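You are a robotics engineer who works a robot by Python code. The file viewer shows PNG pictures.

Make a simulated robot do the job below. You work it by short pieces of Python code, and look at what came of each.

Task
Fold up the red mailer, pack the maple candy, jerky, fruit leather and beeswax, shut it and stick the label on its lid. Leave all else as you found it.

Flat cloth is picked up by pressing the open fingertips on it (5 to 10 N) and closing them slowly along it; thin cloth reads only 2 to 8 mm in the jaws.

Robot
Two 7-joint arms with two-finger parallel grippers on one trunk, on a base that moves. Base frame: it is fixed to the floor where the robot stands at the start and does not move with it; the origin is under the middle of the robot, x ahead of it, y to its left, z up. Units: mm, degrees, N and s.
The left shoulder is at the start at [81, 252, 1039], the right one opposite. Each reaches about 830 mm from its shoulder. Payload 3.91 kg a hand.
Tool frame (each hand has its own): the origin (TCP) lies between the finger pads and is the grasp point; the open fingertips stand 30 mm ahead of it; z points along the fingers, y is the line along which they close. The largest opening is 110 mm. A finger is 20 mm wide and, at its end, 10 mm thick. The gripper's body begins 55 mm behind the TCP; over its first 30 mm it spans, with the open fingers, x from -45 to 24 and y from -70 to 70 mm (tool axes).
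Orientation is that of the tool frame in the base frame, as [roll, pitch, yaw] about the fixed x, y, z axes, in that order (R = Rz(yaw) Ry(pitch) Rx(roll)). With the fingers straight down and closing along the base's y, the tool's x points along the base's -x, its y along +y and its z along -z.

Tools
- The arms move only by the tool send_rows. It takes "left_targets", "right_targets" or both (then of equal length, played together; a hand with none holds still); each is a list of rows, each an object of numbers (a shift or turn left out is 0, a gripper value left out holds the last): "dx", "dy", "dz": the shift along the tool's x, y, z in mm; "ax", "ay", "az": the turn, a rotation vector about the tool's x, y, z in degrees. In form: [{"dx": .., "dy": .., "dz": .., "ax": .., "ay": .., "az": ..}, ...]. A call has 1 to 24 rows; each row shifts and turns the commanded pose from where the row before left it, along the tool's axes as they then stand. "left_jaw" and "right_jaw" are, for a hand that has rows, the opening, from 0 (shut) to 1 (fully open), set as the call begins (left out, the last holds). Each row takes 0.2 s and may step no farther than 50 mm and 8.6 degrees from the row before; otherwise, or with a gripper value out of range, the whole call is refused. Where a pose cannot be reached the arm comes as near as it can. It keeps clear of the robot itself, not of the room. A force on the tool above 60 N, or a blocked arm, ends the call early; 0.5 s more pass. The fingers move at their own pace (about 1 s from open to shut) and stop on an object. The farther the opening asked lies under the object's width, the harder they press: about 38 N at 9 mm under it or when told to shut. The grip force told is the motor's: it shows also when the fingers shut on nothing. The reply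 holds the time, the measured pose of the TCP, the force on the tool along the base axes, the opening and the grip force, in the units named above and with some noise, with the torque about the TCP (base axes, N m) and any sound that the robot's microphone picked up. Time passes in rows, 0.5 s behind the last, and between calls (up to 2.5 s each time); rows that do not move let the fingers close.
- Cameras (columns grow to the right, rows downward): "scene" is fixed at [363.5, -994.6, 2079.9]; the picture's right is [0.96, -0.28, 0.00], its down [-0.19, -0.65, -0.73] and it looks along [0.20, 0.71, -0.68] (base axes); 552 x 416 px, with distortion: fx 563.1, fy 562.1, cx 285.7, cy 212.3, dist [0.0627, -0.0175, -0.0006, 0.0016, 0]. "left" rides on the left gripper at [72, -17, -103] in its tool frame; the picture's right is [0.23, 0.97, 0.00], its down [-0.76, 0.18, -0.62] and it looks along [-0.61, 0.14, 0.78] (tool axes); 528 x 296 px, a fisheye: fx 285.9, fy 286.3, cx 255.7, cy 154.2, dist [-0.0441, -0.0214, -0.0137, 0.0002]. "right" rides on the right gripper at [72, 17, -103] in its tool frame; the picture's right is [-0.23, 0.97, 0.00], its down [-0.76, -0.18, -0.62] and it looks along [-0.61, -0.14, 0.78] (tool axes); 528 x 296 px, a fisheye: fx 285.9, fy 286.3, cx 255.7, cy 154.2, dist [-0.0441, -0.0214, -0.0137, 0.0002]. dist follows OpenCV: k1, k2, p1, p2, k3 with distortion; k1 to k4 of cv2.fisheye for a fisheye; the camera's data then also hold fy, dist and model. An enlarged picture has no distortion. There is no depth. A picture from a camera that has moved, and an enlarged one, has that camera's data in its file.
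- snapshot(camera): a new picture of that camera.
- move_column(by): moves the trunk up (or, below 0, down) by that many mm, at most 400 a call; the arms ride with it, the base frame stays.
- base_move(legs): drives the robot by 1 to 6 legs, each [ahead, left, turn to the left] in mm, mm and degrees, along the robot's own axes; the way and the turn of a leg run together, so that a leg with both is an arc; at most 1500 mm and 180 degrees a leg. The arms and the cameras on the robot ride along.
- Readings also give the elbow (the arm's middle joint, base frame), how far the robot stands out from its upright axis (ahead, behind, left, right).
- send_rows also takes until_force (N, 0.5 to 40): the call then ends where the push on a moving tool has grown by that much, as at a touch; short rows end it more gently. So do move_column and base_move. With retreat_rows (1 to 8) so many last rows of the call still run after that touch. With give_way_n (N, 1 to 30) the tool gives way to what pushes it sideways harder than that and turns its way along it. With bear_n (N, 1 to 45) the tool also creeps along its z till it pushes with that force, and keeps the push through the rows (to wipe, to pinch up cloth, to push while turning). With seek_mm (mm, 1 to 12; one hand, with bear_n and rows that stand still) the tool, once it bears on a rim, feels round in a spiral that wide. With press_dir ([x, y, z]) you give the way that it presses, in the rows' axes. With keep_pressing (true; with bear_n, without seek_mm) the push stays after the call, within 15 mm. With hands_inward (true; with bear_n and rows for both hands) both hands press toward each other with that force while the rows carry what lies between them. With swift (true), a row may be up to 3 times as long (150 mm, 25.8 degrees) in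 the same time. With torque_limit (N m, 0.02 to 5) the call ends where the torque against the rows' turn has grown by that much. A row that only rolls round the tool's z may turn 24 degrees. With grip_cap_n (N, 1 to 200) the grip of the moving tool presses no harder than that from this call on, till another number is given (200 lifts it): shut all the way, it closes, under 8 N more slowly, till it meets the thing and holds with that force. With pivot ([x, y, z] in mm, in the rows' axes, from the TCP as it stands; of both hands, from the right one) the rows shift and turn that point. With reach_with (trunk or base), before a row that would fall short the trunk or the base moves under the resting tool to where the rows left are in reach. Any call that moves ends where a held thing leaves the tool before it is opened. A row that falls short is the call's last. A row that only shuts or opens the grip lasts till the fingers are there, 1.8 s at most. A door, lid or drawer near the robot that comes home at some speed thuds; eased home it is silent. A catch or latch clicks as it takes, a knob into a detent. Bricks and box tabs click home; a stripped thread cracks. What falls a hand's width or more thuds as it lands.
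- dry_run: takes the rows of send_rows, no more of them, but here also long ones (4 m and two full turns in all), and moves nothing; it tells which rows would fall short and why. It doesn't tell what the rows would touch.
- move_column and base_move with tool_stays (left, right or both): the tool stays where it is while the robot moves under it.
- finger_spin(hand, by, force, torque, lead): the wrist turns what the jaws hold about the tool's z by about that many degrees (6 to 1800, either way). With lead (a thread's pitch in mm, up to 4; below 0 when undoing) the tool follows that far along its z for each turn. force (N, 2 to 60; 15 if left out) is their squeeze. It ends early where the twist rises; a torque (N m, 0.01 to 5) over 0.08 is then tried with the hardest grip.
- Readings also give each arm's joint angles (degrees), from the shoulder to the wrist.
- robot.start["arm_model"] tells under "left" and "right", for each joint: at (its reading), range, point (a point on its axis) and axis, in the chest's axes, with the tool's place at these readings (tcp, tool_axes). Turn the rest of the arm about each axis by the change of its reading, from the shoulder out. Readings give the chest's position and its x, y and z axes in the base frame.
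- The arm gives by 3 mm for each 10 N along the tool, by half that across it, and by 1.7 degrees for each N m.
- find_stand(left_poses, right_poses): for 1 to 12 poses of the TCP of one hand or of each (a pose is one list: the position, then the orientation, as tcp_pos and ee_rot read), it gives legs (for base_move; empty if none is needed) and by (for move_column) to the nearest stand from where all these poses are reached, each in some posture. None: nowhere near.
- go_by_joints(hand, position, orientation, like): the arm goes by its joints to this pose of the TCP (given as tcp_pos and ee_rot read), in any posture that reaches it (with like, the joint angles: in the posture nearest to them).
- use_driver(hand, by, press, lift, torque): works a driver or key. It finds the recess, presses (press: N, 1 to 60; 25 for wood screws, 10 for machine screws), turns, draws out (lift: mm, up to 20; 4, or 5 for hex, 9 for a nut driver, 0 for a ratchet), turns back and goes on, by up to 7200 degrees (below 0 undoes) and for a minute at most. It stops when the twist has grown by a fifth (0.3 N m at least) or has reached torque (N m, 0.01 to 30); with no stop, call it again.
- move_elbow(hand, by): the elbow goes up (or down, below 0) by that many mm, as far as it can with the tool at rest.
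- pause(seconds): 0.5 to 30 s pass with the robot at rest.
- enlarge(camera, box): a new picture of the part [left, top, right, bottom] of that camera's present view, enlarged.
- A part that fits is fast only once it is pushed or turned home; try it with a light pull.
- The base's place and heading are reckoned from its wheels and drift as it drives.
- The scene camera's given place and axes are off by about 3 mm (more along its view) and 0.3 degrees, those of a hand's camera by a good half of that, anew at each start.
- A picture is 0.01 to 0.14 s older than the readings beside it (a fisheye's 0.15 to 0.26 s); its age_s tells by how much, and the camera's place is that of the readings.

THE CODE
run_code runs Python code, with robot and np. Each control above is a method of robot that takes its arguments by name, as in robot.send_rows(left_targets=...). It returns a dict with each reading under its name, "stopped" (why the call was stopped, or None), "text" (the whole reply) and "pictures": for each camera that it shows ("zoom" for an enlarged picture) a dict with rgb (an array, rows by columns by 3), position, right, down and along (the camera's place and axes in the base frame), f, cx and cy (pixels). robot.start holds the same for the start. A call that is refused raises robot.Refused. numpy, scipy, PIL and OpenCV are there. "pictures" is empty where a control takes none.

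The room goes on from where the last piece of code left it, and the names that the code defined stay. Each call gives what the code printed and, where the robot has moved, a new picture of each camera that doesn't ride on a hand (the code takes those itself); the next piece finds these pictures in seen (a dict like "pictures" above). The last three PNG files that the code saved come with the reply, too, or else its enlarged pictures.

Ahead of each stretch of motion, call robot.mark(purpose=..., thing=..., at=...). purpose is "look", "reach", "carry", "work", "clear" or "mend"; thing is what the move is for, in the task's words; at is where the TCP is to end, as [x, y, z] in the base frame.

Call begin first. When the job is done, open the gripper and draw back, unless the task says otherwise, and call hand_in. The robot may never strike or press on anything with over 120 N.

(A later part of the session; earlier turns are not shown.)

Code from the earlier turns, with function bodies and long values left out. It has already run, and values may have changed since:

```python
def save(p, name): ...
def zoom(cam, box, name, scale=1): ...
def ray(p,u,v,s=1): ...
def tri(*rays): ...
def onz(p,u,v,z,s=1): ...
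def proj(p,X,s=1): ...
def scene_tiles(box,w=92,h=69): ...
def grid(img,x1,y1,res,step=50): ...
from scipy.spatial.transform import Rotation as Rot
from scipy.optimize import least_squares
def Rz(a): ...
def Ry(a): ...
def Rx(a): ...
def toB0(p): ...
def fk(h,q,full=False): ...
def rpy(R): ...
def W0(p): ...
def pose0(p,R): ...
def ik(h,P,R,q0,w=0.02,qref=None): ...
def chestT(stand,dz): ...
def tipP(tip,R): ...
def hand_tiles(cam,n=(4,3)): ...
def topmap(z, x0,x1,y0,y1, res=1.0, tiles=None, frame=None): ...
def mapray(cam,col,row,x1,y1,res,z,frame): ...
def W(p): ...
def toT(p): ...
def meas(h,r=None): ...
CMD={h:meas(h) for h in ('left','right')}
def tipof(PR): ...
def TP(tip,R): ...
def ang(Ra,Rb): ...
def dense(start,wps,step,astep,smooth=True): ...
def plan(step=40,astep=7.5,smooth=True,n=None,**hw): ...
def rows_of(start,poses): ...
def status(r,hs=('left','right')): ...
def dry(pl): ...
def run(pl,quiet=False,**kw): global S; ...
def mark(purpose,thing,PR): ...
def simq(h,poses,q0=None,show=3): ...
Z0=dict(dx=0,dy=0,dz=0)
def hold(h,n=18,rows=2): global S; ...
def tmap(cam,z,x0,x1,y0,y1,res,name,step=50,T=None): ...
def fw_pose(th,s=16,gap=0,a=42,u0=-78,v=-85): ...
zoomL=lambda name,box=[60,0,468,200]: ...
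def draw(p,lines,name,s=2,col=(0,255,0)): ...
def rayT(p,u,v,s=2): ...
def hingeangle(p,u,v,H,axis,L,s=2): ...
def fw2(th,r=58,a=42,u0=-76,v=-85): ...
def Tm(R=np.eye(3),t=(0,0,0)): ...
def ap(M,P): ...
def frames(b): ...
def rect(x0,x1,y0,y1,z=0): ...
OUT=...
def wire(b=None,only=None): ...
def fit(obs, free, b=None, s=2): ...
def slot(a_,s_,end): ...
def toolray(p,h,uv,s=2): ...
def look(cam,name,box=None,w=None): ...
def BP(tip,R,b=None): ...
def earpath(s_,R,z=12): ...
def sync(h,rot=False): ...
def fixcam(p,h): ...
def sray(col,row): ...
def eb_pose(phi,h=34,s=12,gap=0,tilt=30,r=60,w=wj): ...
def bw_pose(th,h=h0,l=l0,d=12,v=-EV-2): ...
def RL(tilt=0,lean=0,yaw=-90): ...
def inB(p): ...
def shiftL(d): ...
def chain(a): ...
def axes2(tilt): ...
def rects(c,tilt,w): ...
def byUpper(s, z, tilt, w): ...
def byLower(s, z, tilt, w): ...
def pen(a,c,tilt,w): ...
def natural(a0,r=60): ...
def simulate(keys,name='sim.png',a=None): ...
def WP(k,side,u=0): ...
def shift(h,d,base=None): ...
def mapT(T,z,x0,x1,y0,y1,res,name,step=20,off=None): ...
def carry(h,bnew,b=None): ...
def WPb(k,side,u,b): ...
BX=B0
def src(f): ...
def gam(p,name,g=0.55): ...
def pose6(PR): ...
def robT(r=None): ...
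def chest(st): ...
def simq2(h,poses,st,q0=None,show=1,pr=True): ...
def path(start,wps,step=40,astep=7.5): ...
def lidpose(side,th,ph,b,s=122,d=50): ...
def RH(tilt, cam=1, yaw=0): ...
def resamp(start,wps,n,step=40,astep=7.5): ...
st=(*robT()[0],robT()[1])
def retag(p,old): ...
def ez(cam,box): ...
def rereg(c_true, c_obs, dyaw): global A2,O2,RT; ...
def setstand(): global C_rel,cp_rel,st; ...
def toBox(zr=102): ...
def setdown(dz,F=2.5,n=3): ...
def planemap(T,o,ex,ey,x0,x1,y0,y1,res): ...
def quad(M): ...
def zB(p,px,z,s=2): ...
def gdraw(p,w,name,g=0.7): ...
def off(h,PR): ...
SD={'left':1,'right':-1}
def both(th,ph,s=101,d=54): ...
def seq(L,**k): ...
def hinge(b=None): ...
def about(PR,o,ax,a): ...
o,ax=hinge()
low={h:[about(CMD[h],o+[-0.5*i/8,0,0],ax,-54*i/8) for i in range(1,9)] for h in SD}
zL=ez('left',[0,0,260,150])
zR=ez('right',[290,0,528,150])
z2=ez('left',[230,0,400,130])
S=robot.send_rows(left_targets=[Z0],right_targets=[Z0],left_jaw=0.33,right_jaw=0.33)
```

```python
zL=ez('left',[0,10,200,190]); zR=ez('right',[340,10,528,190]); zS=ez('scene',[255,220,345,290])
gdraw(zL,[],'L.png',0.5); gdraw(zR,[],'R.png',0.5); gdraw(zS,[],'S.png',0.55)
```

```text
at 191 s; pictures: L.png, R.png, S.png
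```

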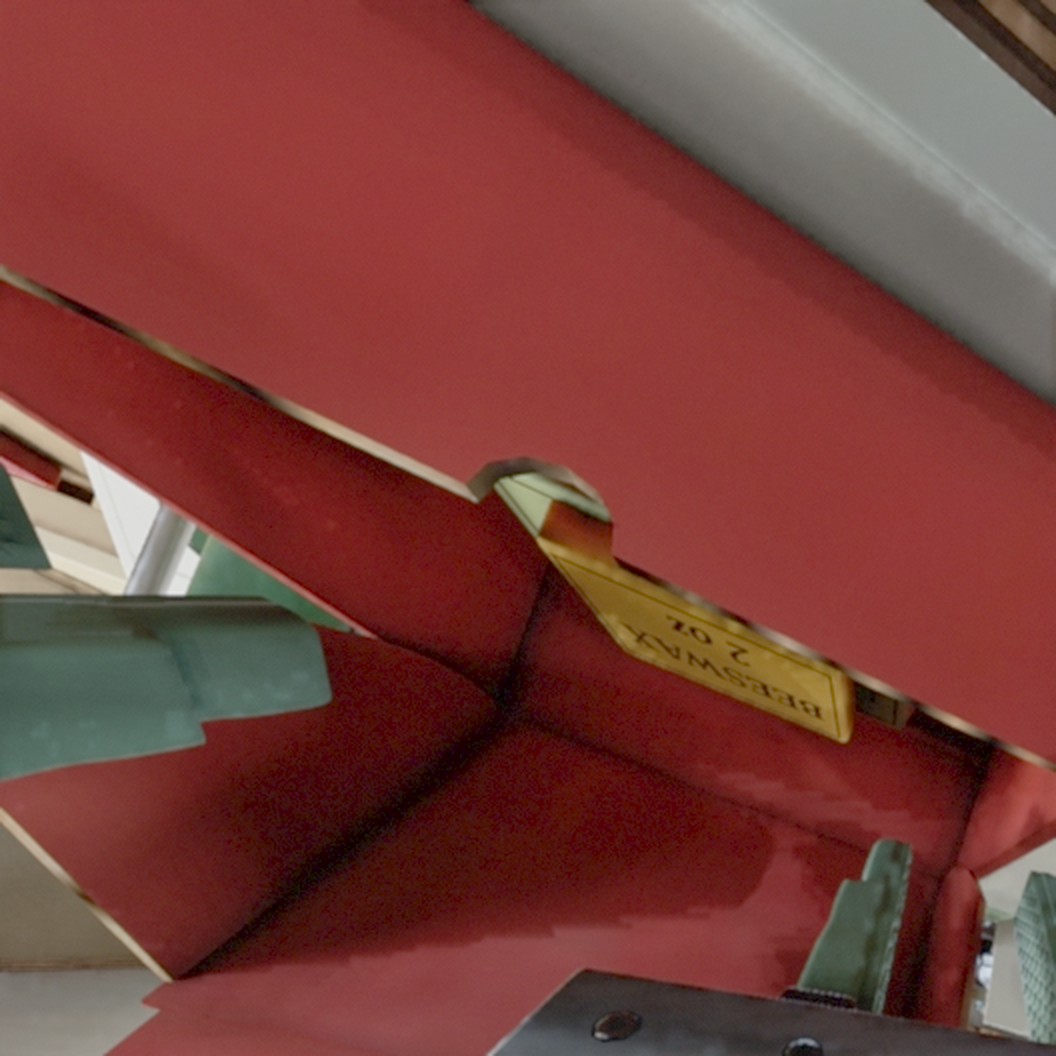

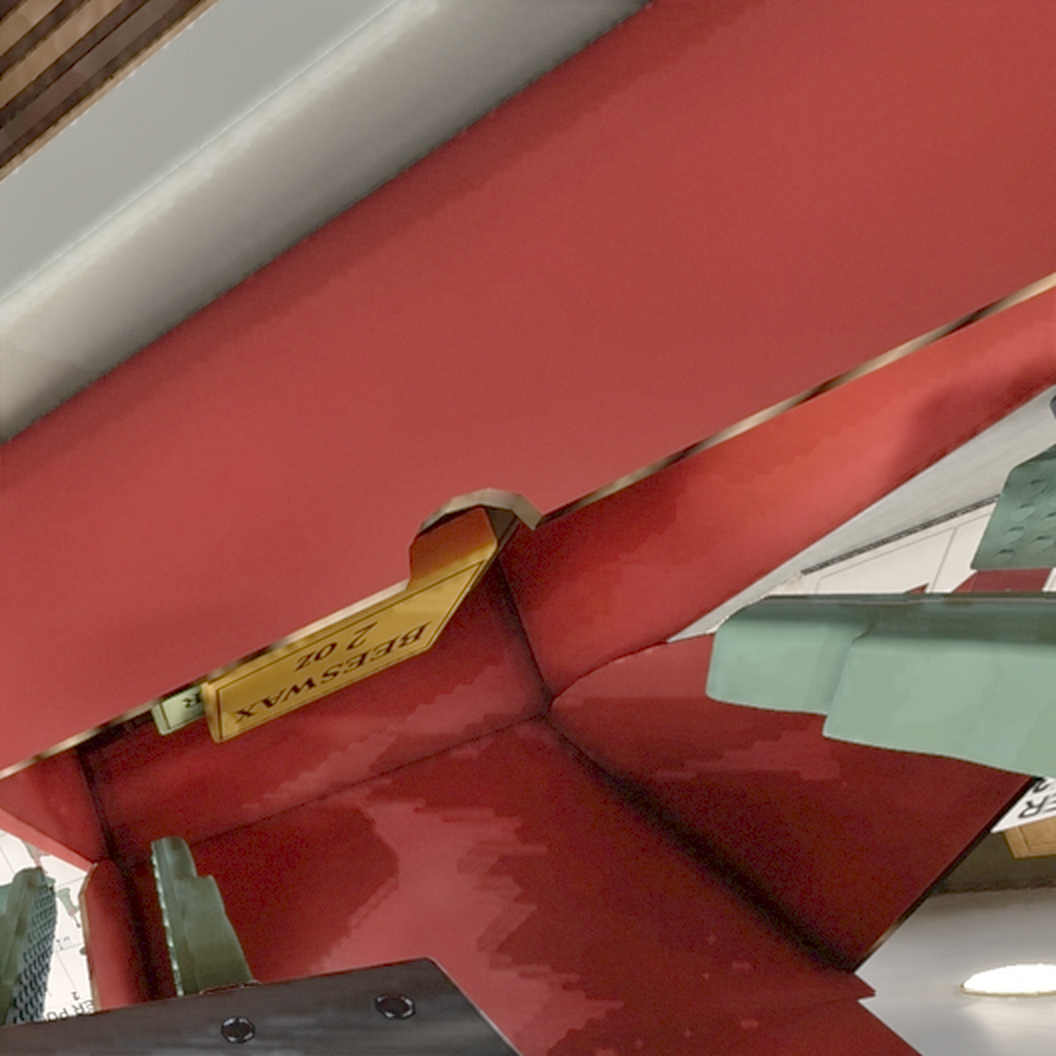

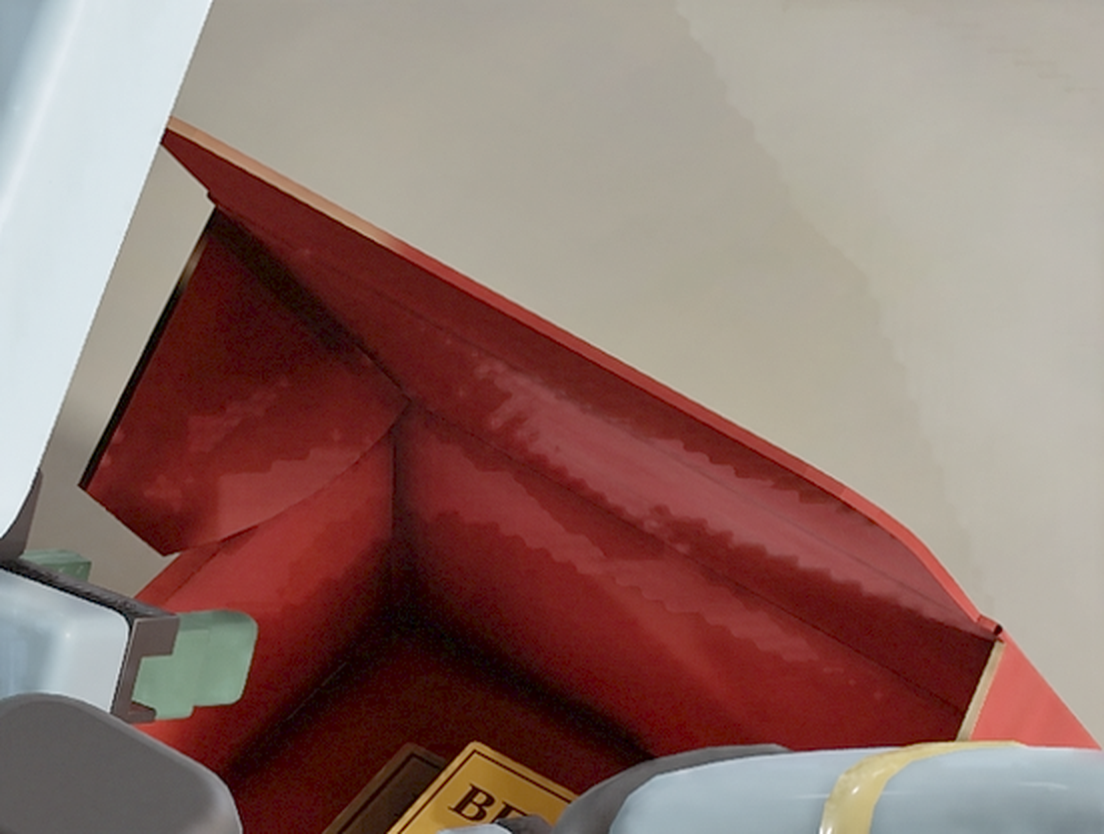

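```python
print(OUT['fw'])
obs=[(zL,'lid',[148,-107.2,1.5],(142,1002)),(zL,'dR',[141,0,1.5],(172,980)),(zL,'dR',[[117,-70,0],[141,0,0]],(10,822)),(zL,'lid',[[0,-100,1.5],[0,100,1.5]],(740,803)),
     (zR,'lid',[148,107.2,1.5],(875,995)),(zR,'dL',[141,0,1.5],(853,972)),(zR,'dL',[[117,70,0],[141,0,0]],(1030,785)),(zR,'lid',[[0,-100,1.5],[0,100,1.5]],(300,800)),
     (zS,'dL',[117,70,0],(80,485)),(zS,'dL',[63,70,0],(165,553)),(zS,'lid',[148,107.2,0],(208,193)),(zS,'lid',[148,-107.2,0],(998,630)),
     (zS,'tuck',[[74,-80,0],[74,80,0]],(400,245)),(zS,'tuck',[[74,-80,0],[74,80,0]],(800,468)),(zS,'dR',[[117,-70,0],[141,0,0]],(968,732)),
     (zL,'fw',[[-78,-100,0],[-78,100,0]],(230,382)),(zL,'fw',[[-78,-100,0],[-78,100,0]],(1000,742)),(zR,'fw',[[-78,-100,0],[-78,100,0]],(900,358)),(zR,'fw',[[-78,-100,0],[-78,100,0]],(120,725)),
     (zL,'fw',[[-1,-100,-1.5],[-1,100,-1.5]],(760,205)),(zR,'fw',[[-1,-100,-1.5],[-1,100,-1.5]],(320,228))]
b0=dict(BX); b0.update(lid=33,dL=87,dR=87)
b1=fit(obs,['u','v','yaw','bw','lid','tuck','dL','dR','fw'],b0)
gdraw(zL,wire(b1,['lid','dR','dL','tuck','fw','sR','sL']),'L.png',0.5); gdraw(zR,wire(b1,['lid','dR','dL','tuck','fw','sR','sL']),'R.png',0.5); gdraw(zS,wire(b1,['lid','dR','dL','tuck','fw','sR','sL']),'S.png',0.55)
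```

```text
[[[0, -115.0, 0], [-78.0, -115.0, 0], [-78.0, 115.0, 0], [0, 115.0, 0], [0, -115.0, 0]]]
{'u': -31.1, 'v': -13.8, 'yaw': 1.2, 'bw': 93.2, 'lid': 26.2, 'tuck': 1.3, 'dL': 88.9, 'dR': 88.2, 'fw': 89.3} rms 0.91
at 191 s; pictures: L.png, R.png, S.png
```

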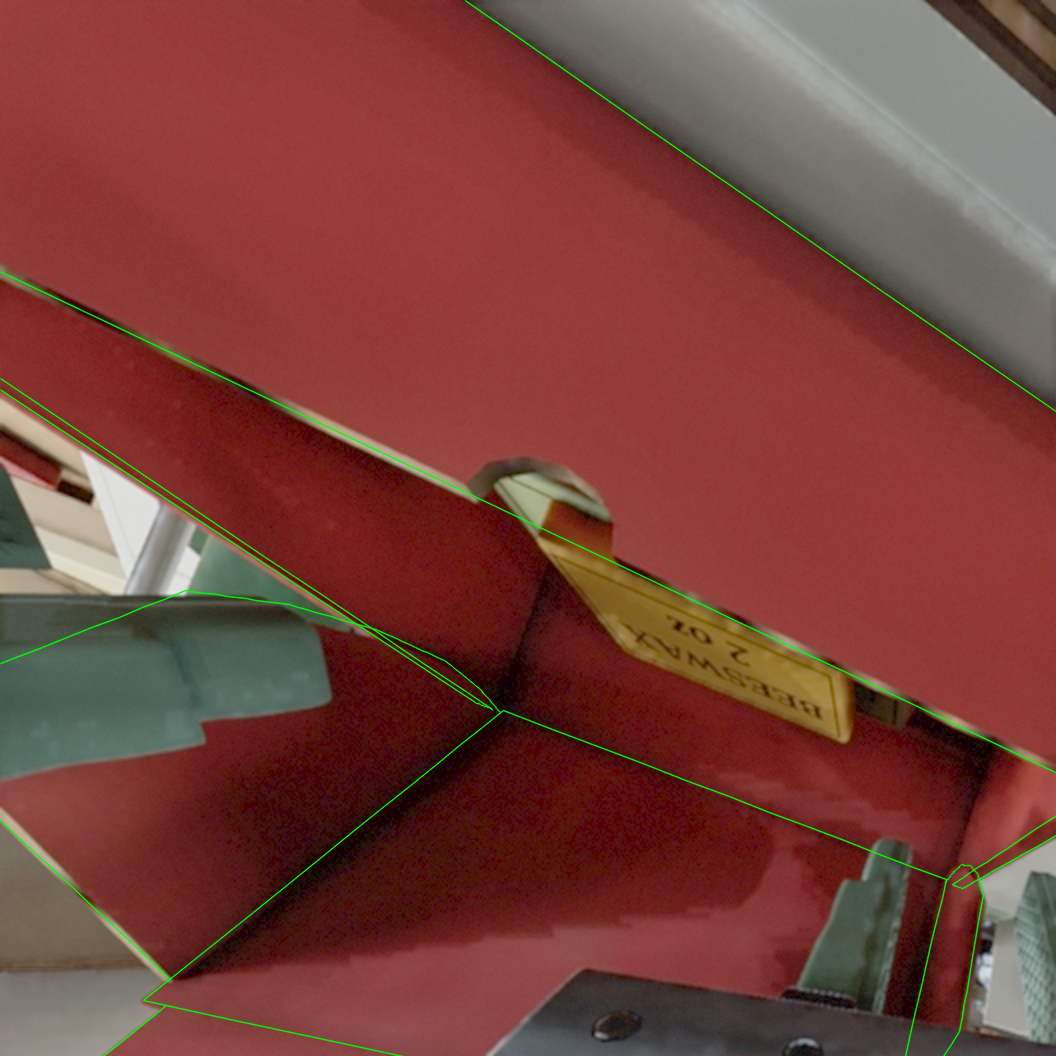

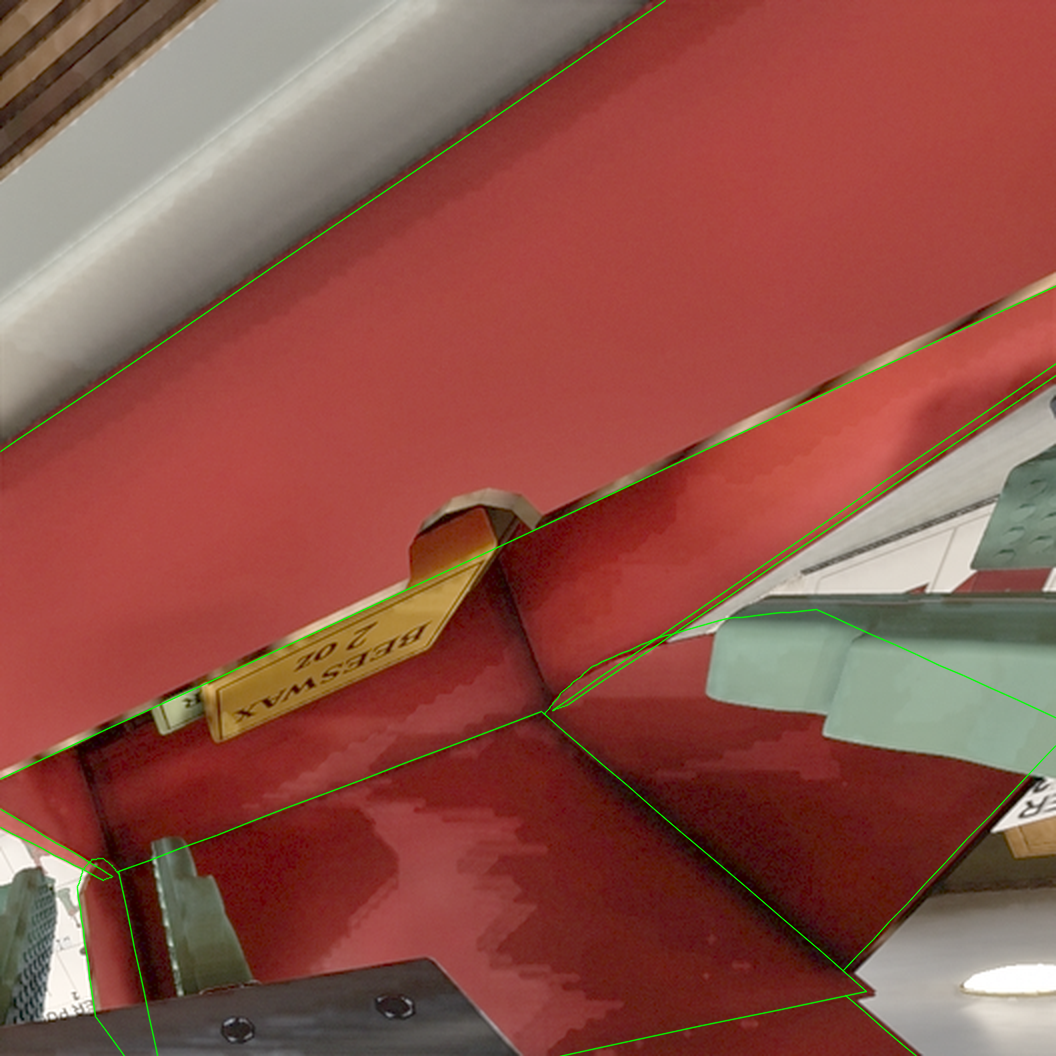

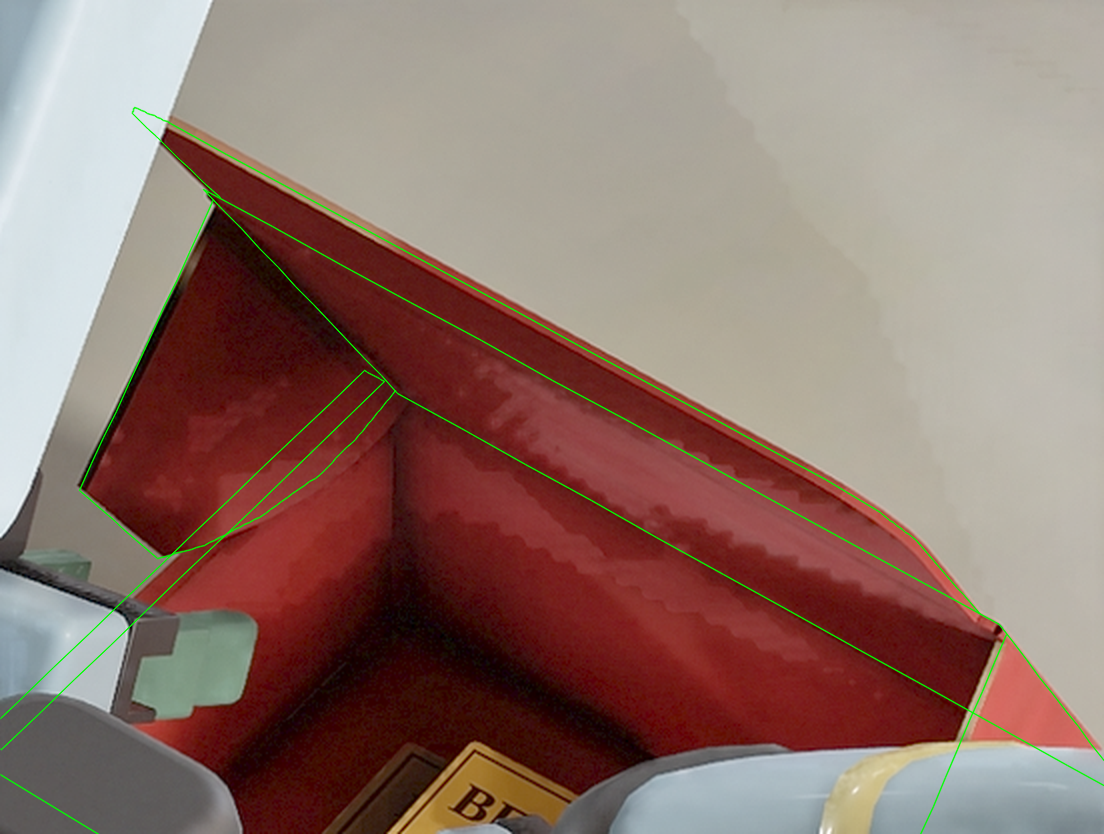

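```python
for nm,a_,b_ in (('notch R',(475,499),(408,584)),('notch L',(614,564),(538,529)),('hinge R',(505,708),(105,866)),('hinge L',(958,870),(550,708)),('wax near-left top',(848,738),None)):
    if b_: print(nm,tri(rayT(zL,*a_),rayT(zR,*b_)))
print('hinge L w scene',tri(rayT(zR,550,712),rayT(zS,410,402)))
print('lid L',tri(rayT(zR,875,995),rayT(zS,208,193)),'lid R',tri(rayT(zL,142,1002),rayT(zS,998,630)))
print(rayT(zL,500,500)[0],rayT(zR,500,500)[0])
```

```text
notch R (array([-113.5,  -25.5,   81.2]), [0.5, 0.5])
notch L (array([-114.5,   -4.2,   81.9]), [0.0, 0.0])
hinge R (array([  56.7, -127.8,   72.9]), [2.4, 2.4])
hinge L (array([40.1, 99.5, 75.4]), [3.7, 3.7])
hinge L w scene (array([35.6, 91.3, 82.1]), [2.9, 2.9])
lid L (array([-34.5,  91.7, 208.9]), [0.9, 0.9]) lid R (array([ -28.9, -121. ,  208. ]), [0.7, 0.7])
[-209.45402946   53.31520129  133.53261741] [-212.91063582  -82.61877853  135.35146052]
at 191 s; pictures: none, as the robot has not moved
```

```python
BX.update(u=-33.0,v=-13.8,yaw=1.2,z=1.7,bw=91,fw=87.5,lid=29.4,tuck=0.5,dL=88.5,dR=88.5)
F=frames(BX); print(ap(F['lid'],[[0,0,0],[148,107.2,0],[148,-107.2,0]]).round(1),ap(F['fw'],[-78,0,0]).round(1))
def bcfg(th,ph,b=None,**k):
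    bb=dict(b or BX); bb.update(k); bb.update(lid=th+(90-bb['bw']),tuck=ph); return bb
def tuckpose(th,ph,l=51,v=87,n=0,beta=0,b=None,**k):
    F=frames(bcfg(th,ph,b,**k))['tuck']; el,ev,en=F[:3,0],F[:3,1],F[:3,2]
    c,s_=np.cos(np.radians(beta)),np.sin(np.radians(beta))
    z=-ev*c+el*s_; x=-el*c-ev*s_
    return TP(ap(F,[l,v,n])[0],np.stack([x,np.cross(z,x),z],1))
print(frames(bcfg(30,0))['tuck'][:3,:3].round(2))
setstand()
for beta in (0,15):
    pre=tuckpose(32,0,v=135,beta=beta)
    w1=(CMD['left'][0]-25*CMD['left'][1][:,2]+[0,30,5],CMD['left'][1])
    pp=path(CMD['left'],[w1,pre])+[tuckpose(32,0,beta=beta)]+[tuckpose(t,p,beta=beta) for t,p in ((38,10),(44,25),(48,45),(51,65),(52,85),(53,102),(62,102))]
    print('beta',beta); simq2('left',pp,st,show=2)
```

```text
[[  43.3  -12.2   80.9]
 [ -33.8   93.4  208.6]
 [ -29.3 -120.9  208.6]] [[-114.1  -15.5   80.9]]
[[-0.5  -0.02 -0.87]
 [-0.01  1.   -0.02]
 [ 0.87  0.   -0.5 ]]
beta 0
0 left [-87. 112. 123.] [  89.   37. -107.  133.   10.  -90.  112.] e0.0 m11 elbow [-246.  411.  325.] reach 310.0
2 left [-86. 119. 149.] [  92.   46. -111.  138.   -1.  -79.  107.] e0.0 m6 elbow [-273.  449.  346.] reach 286.0
4 left [-85. 122. 173.] [  95.   54. -115.  140.  -12.  -63.  102.] e0.0 m4 elbow [-308.  483.  363.] reach 278.0
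6 left [-84. 123. 195.] [  96.   62. -116.  138.  -25.  -45.  101.] e0.0 m6 elbow [-344.  508.  374.] reach 286.0
8 left [-83. 124. 214.] [  94.   68. -112.  133.  -43.  -27.  109.] e0.0 m11 elbow [-373.  522.  375.] reach 309.0
10 left [-82. 123. 229.] [  95.   69. -110.  126.  -92.  -17.  150.] e0.1 m18 elbow [-380.  526.  379.] reach 343.0
12 left [-79. 122. 240.] [ 125.   56. -147.  118. -113.  -39.  172.] e0.9 m0 elbow [-321.  495.  458.] reach 383.0
13 left [-77. 121. 244.] [ 124.   54. -147.  114. -118.  -44.  172.] e11.3 m0 elbow [-309.  487.  458.] reach 399.0
14 left [-74. 121. 247.] [ 123.   51. -147.  110. -123.  -50.  172.] e20.2 m0 elbow [-296.  477.  458.] reach 418.0
15 left [-70. 121. 249.] [ 122.   48. -147.  104. -127.  -56.  172.] e27.4 m0 elbow [-281.  465.  457.] reach 440.0
16 left [-65. 121. 250.] [ 121.   44. -147.   98. -132.  -62.  172.] e32.6 m0 elbow [-266.  451.  456.] reach 464.0
17 left [-64.  73. 250.] [ 122.   38. -147.  100. -127.  -59.  172.] e19.8 m0 elbow [-243.  424.  467.] reach 459.0
18 left [-87.  72. 232.] [ 117.   43. -140.  100. -139.  -55.  165.] e0.0 m7 elbow [-258.  445.  442.] reach 456.0
20 left [-119.   71.  177.] [ 102.   48. -129.  101. -149.  -51.  120.] e0.0 m15 elbow [-279.  463.  382.] reach 454.0
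22 left [-110.   72.  135.] [  96.   44. -128.   93. -149.  -54.   74.] e0.0 m15 elbow [-267.  446.  355.] reach 486.0
24 left [-103.   72.  101.] [  92.   40. -129.   85. -148.  -58.   45.] e0.0 m16 elbow [-258.  429.  333.] reach 511.0
beta 15
0 left [-87. 112. 123.] [  89.   37. -107.  133.   10.  -90.  112.] e0.0 m11 elbow [-246.  411.  325.] reach 310.0
2 left [-85. 118. 148.] [  91.   46. -111.  138.   -3.  -79.  109.] e0.0 m6 elbow [-274.  449.  342.] reach 287.0
4 left [-84. 121. 171.] [  93.   54. -115.  139.  -17.  -63.  107.] e0.0 m5 elbow [-310.  483.  354.] reach 282.0
6 left [-84. 122. 191.] [  92.   62. -115.  136.  -34.  -46.  110.] e0.0 m8 elbow [-345.  507.  361.] reach 294.0
8 left [-83. 122. 210.] [  89.   66. -111.  131.  -60.  -31.  126.] e0.0 m13 elbow [-371.  519.  361.] reach 320.0
10 left [-83. 121. 225.] [  96.   66. -118.  123.  -98.  -30.  159.] e0.1 m13 elbow [-364.  518.  376.] reach 357.0
12 left [-81. 121. 237.] [ 118.   53. -147.  114. -110.  -53.  172.] e0.5 m0 elbow [-302.  484.  438.] reach 400.0
13 left [-79. 120. 241.] [ 117.   50. -147.  110. -115.  -58.  172.] e9.8 m0 elbow [-290.  475.  437.] reach 417.0
14 left [-77. 120. 245.] [ 116.   47. -147.  105. -119.  -64.  172.] e17.7 m0 elbow [-277.  464.  435.] reach 438.0
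15 left [-74. 120. 248.] [ 115.   44. -147.   99. -123.  -70.  172.] e24.2 m0 elbow [-263.  451.  433.] reach 460.0
16 left [-70. 120. 249.] [ 114.   40. -147.   93. -127.  -76.  172.] e29.0 m0 elbow [-249.  435.  430.] reach 484.0
17 left [-65. 121. 250.] [ 113.   36. -147.   86. -131.  -83.  172.] e32.2 m0 elbow [-234.  418.  426.] reach 510.0
18 left [-64.  73. 250.] [ 114.   31. -147.   87. -126.  -80.  172.] e22.1 m0 elbow [-217.  391.  432.] reach 504.0
20 left [-109.   72.  206.] [ 107.   38. -135.   88. -150.  -72.  150.] e0.0 m12 elbow [-237.  420.  400.] reach 504.0
22 left [-119.   71.  152.] [ 107.   38. -136.   90. -157.  -61.  105.] e0.0 m7 elbow [-238.  422.  398.] reach 497.0
24 left [-98.  72. 124.] [ 107.   38. -138.   91. -155.  -51.   65.] e0.0 m9 elbow [-239.  423.  401.] reach 493.0
25 left [-103.   72.  101.] [ 105.   39. -137.   91. -153.  -48.   53.] e0.0 m10 elbow [-241.  424.  388.] reach 491.0
at 191 s; pictures: none, as the robot has not moved
```

```python
def fkT(h,q):
    c,Cc=chest(st); p,r=fk(h,q); return (Cc@p+c,Cc@r)
def ikT(h,PR,q0,w=0.02):
    c,Cc=chest(st); return ik(h,Cc.T@(PR[0]-c),Cc.T@PR[1],np.array(q0,float),w)
qn=np.array(S['left_joint angles'])
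print(tipof(fkT('left',qn)),tipof(meas('left')))
pre=tuckpose(32,0,v=140)
qg,e,mg=ikT('left',pre,[85,45,-95,98,30,60,20],0.1); print(qg.round(0),e,mg)
simq2('left',[tuckpose(32,0)]+[tuckpose(t,p) for t,p in ((38,10),(44,25),(48,45),(51,65),(52,85),(53,102),(62,102))],st,qg)
w1=(CMD['left'][0]-22*CMD['left'][1][:,2]+[0,35,5],CMD['left'][1]); q1,_,_=ikT('left',w1,qn,0.1)
for t in np.linspace(0,1,11):
    q=q1+(qg-q1)*t; P=fkT('left',q); print(q.round(0),tipof(P).round(0),P[1][:,2].round(2),'cam',(P[0]+P[1]@[72,-17,-103]).round(0))
```

```text
[-66.42938153  84.84219548 102.25879642] [-67.95579189  84.08299485 103.51985574]
[  97.   56. -106.   94.   10.   56.   29.] 0.12114442265716259 40.678583741927966
0 left [-64.  73. 250.] [  96.   51. -105.   97.   11.   48.   28.] e0.0 m42 elbow [-290.  471.  370.] reach 471.0
1 left [-87.  72. 232.] [  91.   54. -101.  100.    8.   46.   11.] e0.0 m44 elbow [-306.  480.  352.] reach 456.0
2 left [-109.   72.  206.] [ 83.  55. -96. 102.   4.  45. -11.] e0.0 m42 elbow [-321.  484.  329.] reach 449.0
3 left [-119.   71.  177.] [ 75.  55. -91. 101.  -1.  46. -35.] e0.0 m43 elbow [-332.  481.  304.] reach 454.0
4 left [-119.   71.  152.] [ 68.  53. -85.  97.  -6.  47. -57.] e0.0 m47 elbow [-338.  473.  280.] reach 468.0
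5 left [-110.   72.  135.] [ 64.  50. -80.  93. -10.  50. -76.] e0.0 m51 elbow [-338.  462.  261.] reach 486.0
6 left [-98.  72. 124.] [ 61.  47. -76.  88. -14.  52. -92.] e0.0 m56 elbow [-337.  451.  247.] reach 502.0
7 left [-103.   72.  101.] [  58.   46.  -74.   85.  -15.   54. -102.] e0.0 m59 elbow [-342.  444.  233.] reach 511.0
[  87.   39. -105.  134.   10.  -90.  111.] [-85. 119. 123.] [ 0.78  0.01 -0.63] cam [-231.   87.  154.]
[  88.   41. -105.  130.   10.  -75.  102.] [-65.  97. 115.] [ 0.76 -0.14 -0.63] cam [-214.   95.  146.]
[  89.   42. -105.  126.   10.  -61.   94.] [-48.  79. 112.] [ 0.73 -0.29 -0.62] cam [-195.  106.  141.]
[  90.   44. -105.  122.   10.  -46.   86.] [-35.  64. 116.] [ 0.69 -0.44 -0.58] cam [-175.  120.  137.]
[  91.   46. -106.  118.   10.  -31.   78.] [-26.  54. 124.] [ 0.63 -0.57 -0.53] cam [-154.  136.  135.]
[  92.   48. -106.  114.   10.  -17.   70.] [-21.  50. 138.] [ 0.56 -0.69 -0.46] cam [-132.  154.  135.]
[  93.   49. -106.  110.   10.   -2.   62.] [-21.  52. 155.] [ 0.47 -0.8  -0.37] cam [-111.  174.  138.]
[  94.   51. -106.  106.   10.   12.   53.] [-25.  60. 176.] [ 0.38 -0.88 -0.28] cam [-90. 194. 143.]
[  95.   53. -106.  102.   10.   27.   45.] [-34.  75. 200.] [ 0.27 -0.95 -0.19] cam [-71. 215. 152.]
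[  96.   54. -106.   98.   10.   41.   37.] [-47.  97. 224.] [ 0.15 -0.98 -0.09] cam [-56. 236. 164.]
[  97.   56. -106.   94.   10.   56.   29.] [-65. 126. 250.] [ 0.02 -1.    0.  ] cam [-44. 259. 180.]
at 191 s; pictures: none, as the robot has not moved
```

```python
def ikpos(h,tip,q0,wq):
    def f(q): return np.concatenate([tipof(fkT(h,q))-tip,wq*(q-q0)])
    return least_squares(f,q0).x
t1=tipof(w1); t2=tipof(pre); mids=[]
for t in np.linspace(0,1,9)[1:-1]:
    tip=t1+(t2-t1)*t+np.array([-8,22,0])*np.sin(np.pi*t)
    q=ikpos('left',tip,q1+(qg-q1)*t,np.array([.05,.05,.15,.05,1,1,1])); P=fkT('left',q); mids.append(P); print(q.round(0),tipof(P).round(0),'cam',(P[0]+P[1]@[72,-17,-103]).round(0))
wr1=(CMD['right'][0]-22*CMD['right'][1][:,2]+[0,-35,5],CMD['right'][1])
gr=TP([-60,-200,175],Rz(1)@RL(0,8,0))
pl=plan(left=[w1]+mids+[pre],right=[wr1,TP([-78,-185,145],RL(0,32,0)),gr],astep=8.0); print(len(pl['left']))
dry(pl); simq2('right',pl['right'],st,show=4);
```

```text
[  90.   50. -105.  137.   10.  -71.  100.] [-86. 128. 139.] cam [-235.  131.  169.]
[  92.   59. -105.  138.   10.  -53.   90.] [-86. 136. 154.] cam [-232.  171.  178.]
[  94.   66. -106.  136.   10.  -35.   80.] [-85. 142. 170.] cam [-223.  205.  181.]
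[  94.   70. -106.  131.   10.  -17.   70.] [-83. 144. 186.] cam [-205.  235.  180.]
[  95.   71. -106.  125.   10.    1.   60.] [-80. 143. 202.] cam [-178.  257.  176.]
[  96.   69. -106.  116.   10.   19.   49.] [-76. 139. 218.] cam [-140.  270.  173.]
[  96.   64. -106.  106.   10.   38.   39.] [-71. 133. 234.] cam [-94. 271. 174.]
16
dry 16 every row is in reach
0 right [ -70. -126.  109.] [ 103.   27. -123.  130.   18.  -91.  132.] e0.0 m14 elbow [-157. -394.  381.] reach 328.0
4 right [ -80. -166.  131.] [ 105.   38. -118.  136.   26.  -86.  119.] e0.0 m8 elbow [-183. -454.  398.] reach 296.0
8 right [ -78. -185.  146.] [ 113.   43. -115.  134.   46.  -77.  104.] e0.0 m10 elbow [-198. -477.  433.] reach 308.0
12 right [ -70. -196.  162.] [ 117.   45. -111.  125.   69.  -73.   87.] e0.0 m19 elbow [-206. -487.  453.] reach 348.0
15 right [ -60. -200.  175.] [ 118.   44. -108.  116.   85.  -75.   75.] e0.0 m28 elbow [-202. -481.  459.] reach 391.0
at 191 s; pictures: scene
```

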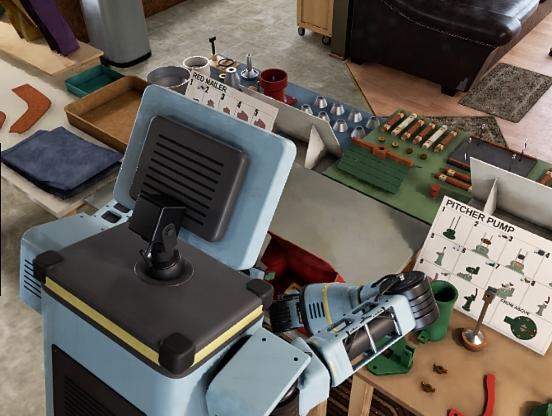

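```python
w1=(CMD['left'][0]-24*CMD['left'][1][:,2]+[0,45,0],CMD['left'][1]); q1,_,_=ikT('left',w1,qn,0.1)
t1=tipof(w1); mids=[]
for t in np.linspace(0,1,9)[1:-1]:
    tip=t1+(t2-t1)*t+np.array([-8,26,0])*np.sin(np.pi*t)
    q=ikpos('left',tip,q1+(qg-q1)*t,np.array([.05,.05,.15,.05,1,1,1])); mids.append(fkT('left',q)); print(q.round(0),tip.round(0))
pl=plan(left=[w1]+mids+[pre],right=[wr1,TP([-78,-187,145],RL(0,32,0)),gr],astep=8.0)
print([tipof(p).round(0).tolist() for p in pl['left'][:5]])
r=robot.dry_run(**{h+'_targets':rows_of(CMD[h],p) for h,p in pl.items()}); print(r['text'])
if 'every row' in r['text']:
    mark('reach','red mailer: tuck flap',pre); run(pl)
    pL=look('left','L.png',w=wire(only=['lid','dL','dR','tuck','fw'])); pR=look('right','R.png',w=wire(only=['lid','dL','dR','tuck','fw'])); pS=look('scene','S.png',box=[235,200,375,345],w=wire(only=['lid','dL','dR','tuck','fw']))
```

```text
[  90.   52. -106.  137.    9.  -70.  100.] [-87. 138. 135.]
[  92.   61. -106.  138.    9.  -52.   90.] [-87. 146. 152.]
[  93.   68. -106.  136.    9.  -34.   80.] [-86. 152. 168.]
[  94.   72. -106.  131.    9.  -16.   70.] [-84. 153. 184.]
[  95.   72. -106.  125.    9.    2.   60.] [-81. 151. 201.]
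[  96.   70. -106.  116.   10.   20.   49.] [-76. 145. 217.]
[  97.   64. -106.  106.   10.   38.   39.] [-71. 136. 233.]
[[-83.0, 118.0, 114.0], [-87.0, 134.0, 126.0], [-87.0, 138.0, 135.0], [-87.0, 144.0, 145.0], [-87.0, 148.0, 155.0]]
every row is in reach
 left: tip [-62.8 126.  251.3] z-dir [ 0.02 -1.    0.  ] dev [2.3 0.4 1.6] 0.1deg F [ 0.5  0.5 -0.1] M [ 0.01 -0.01  0.01] w 36.6 g 0.0 q [78, 56, -79, 93, -8, 56, 43]
 right: tip [ -58.  -197.9  176.4] z-dir [ 0.14  0.   -0.99] dev [2.1 2.1 1.4] 0.2deg F [ 0.2 -0.  -0.8] M [0.03 0.01 0.  ] w 36.2 g 0.0 q [128, 40, -121, 115, 90, -66, 75]
 t 195.2 stopped: None ["left joints allow a turn about the tool's z of: [250.0, -160.0]", "right joints allow a turn about the tool's z of: [90.0, -240.0]", 'stops so far: 1']
at 195 s; pictures: scene, L.png, R.png, S.png
```

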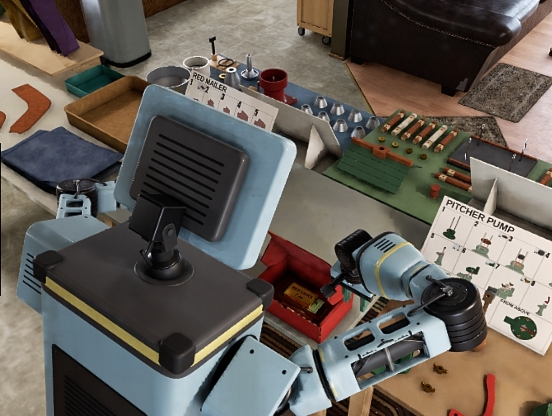

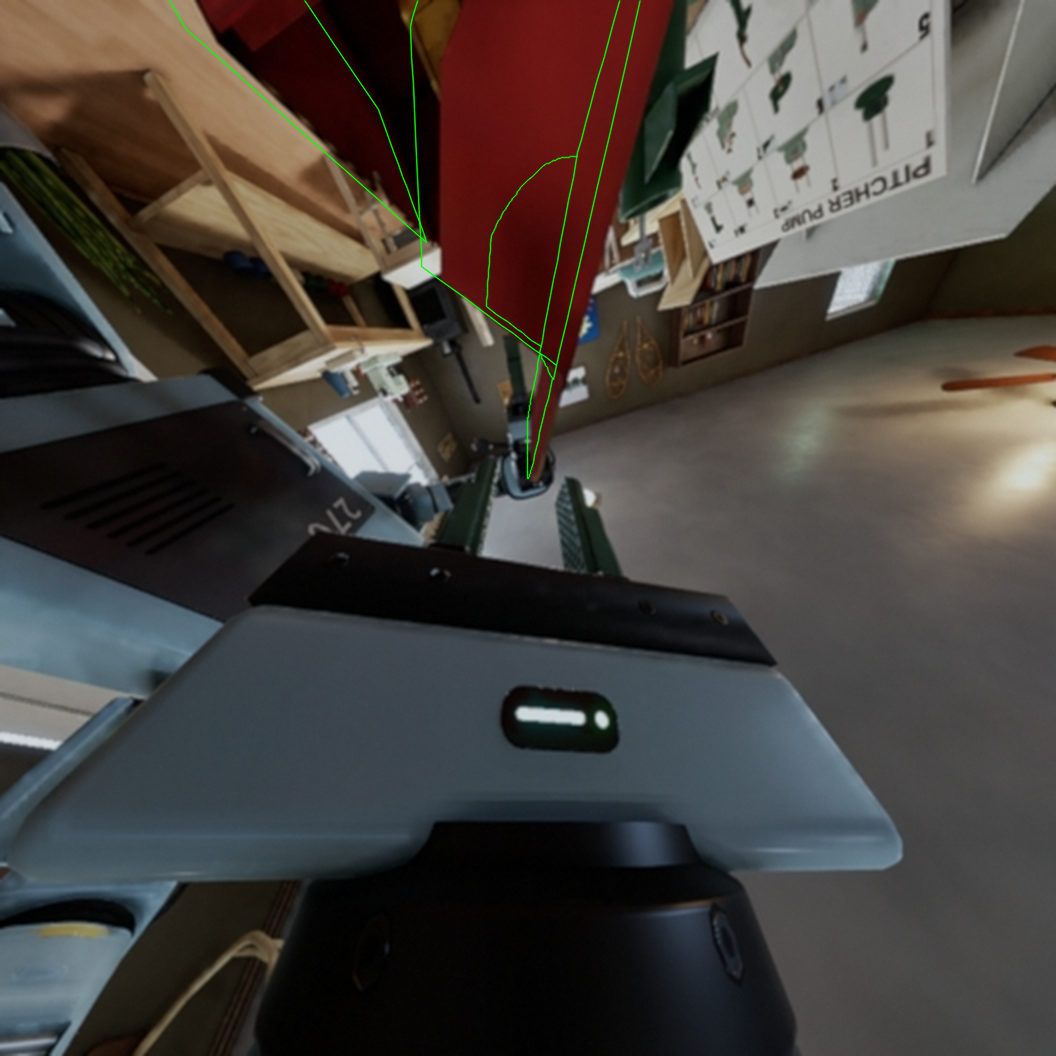

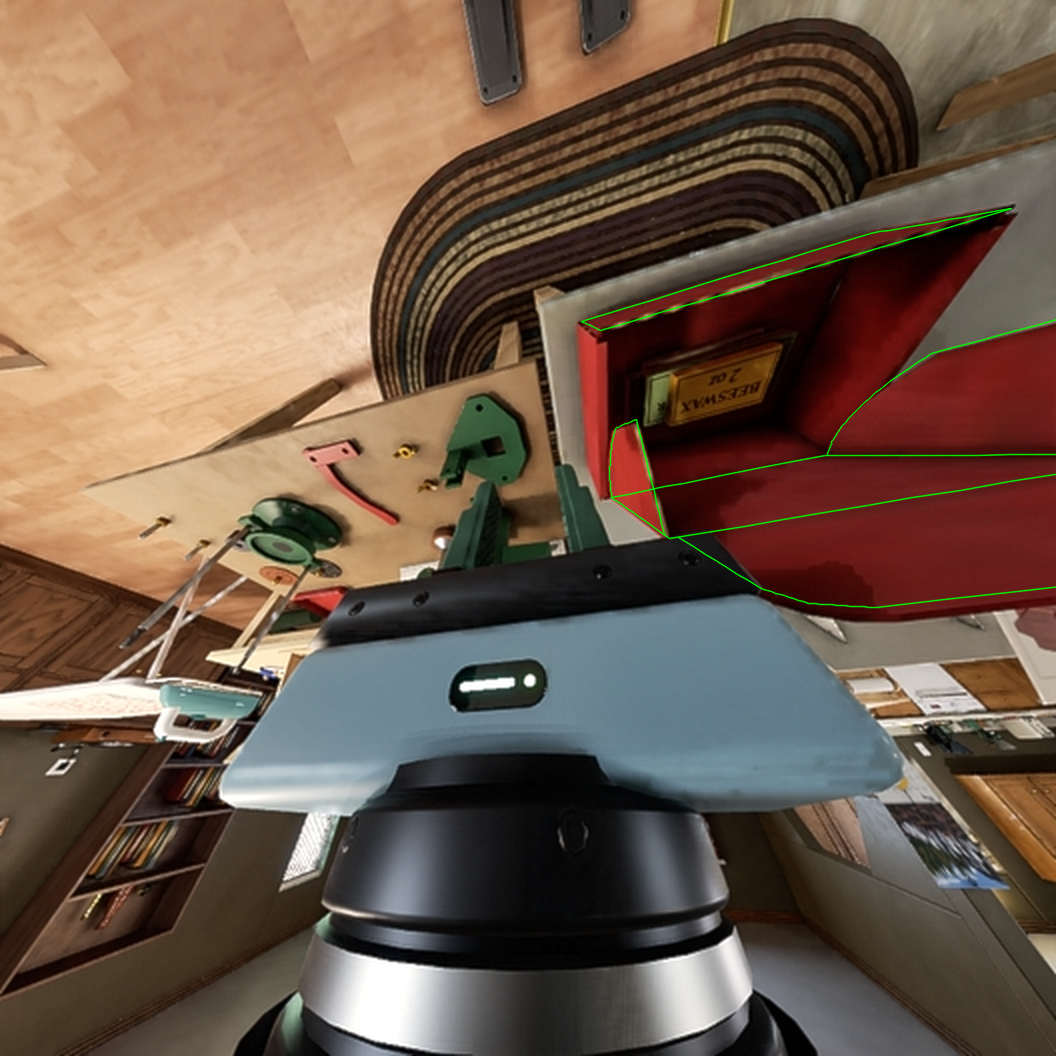

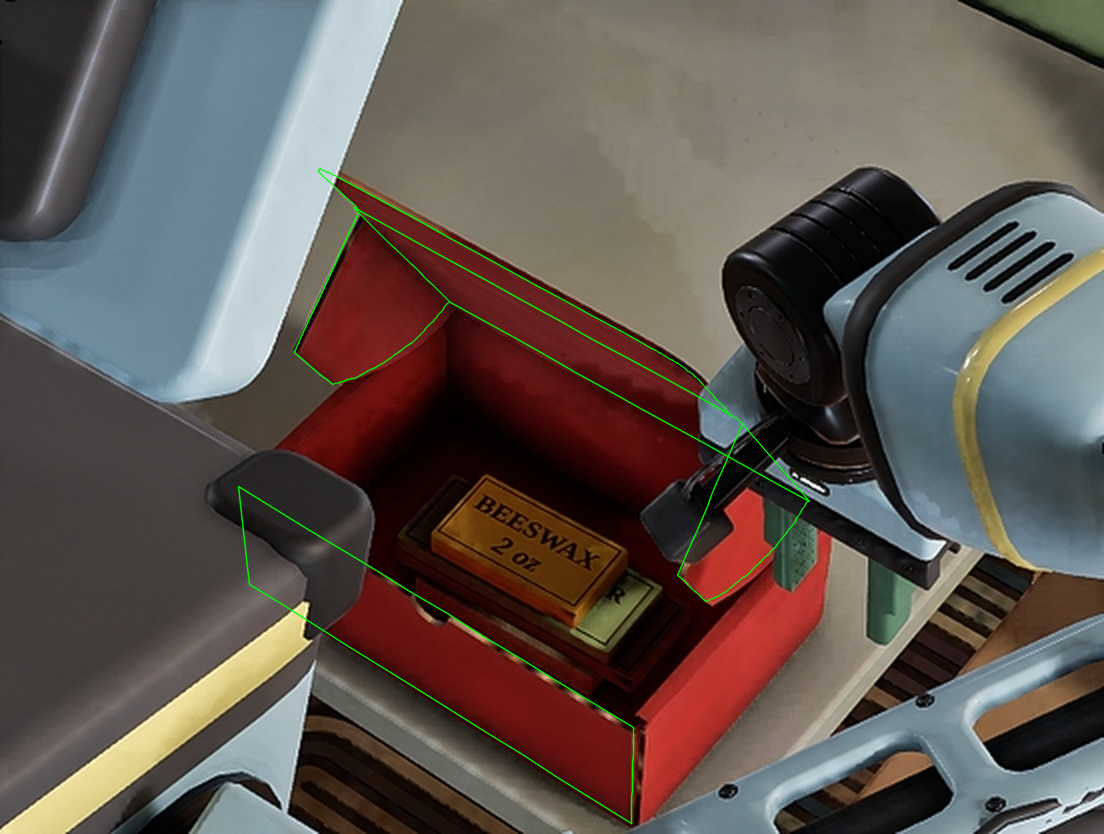

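```python
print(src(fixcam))
zL=ez('left',[190,0,370,160]); gdraw(zL,wire(only=['lid','dL','tuck']),'L.png',0.55)
zR=ez('right',[290,60,528,240]); gdraw(zR,wire(only=['lid','dL','dR','tuck','fw']),'R.png',0.55)
```

```text
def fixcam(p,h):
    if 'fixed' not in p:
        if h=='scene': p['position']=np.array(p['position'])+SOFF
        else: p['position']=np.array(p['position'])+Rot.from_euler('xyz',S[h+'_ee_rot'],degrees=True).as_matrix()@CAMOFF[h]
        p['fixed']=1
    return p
at 195 s; pictures: L.png, R.png
```

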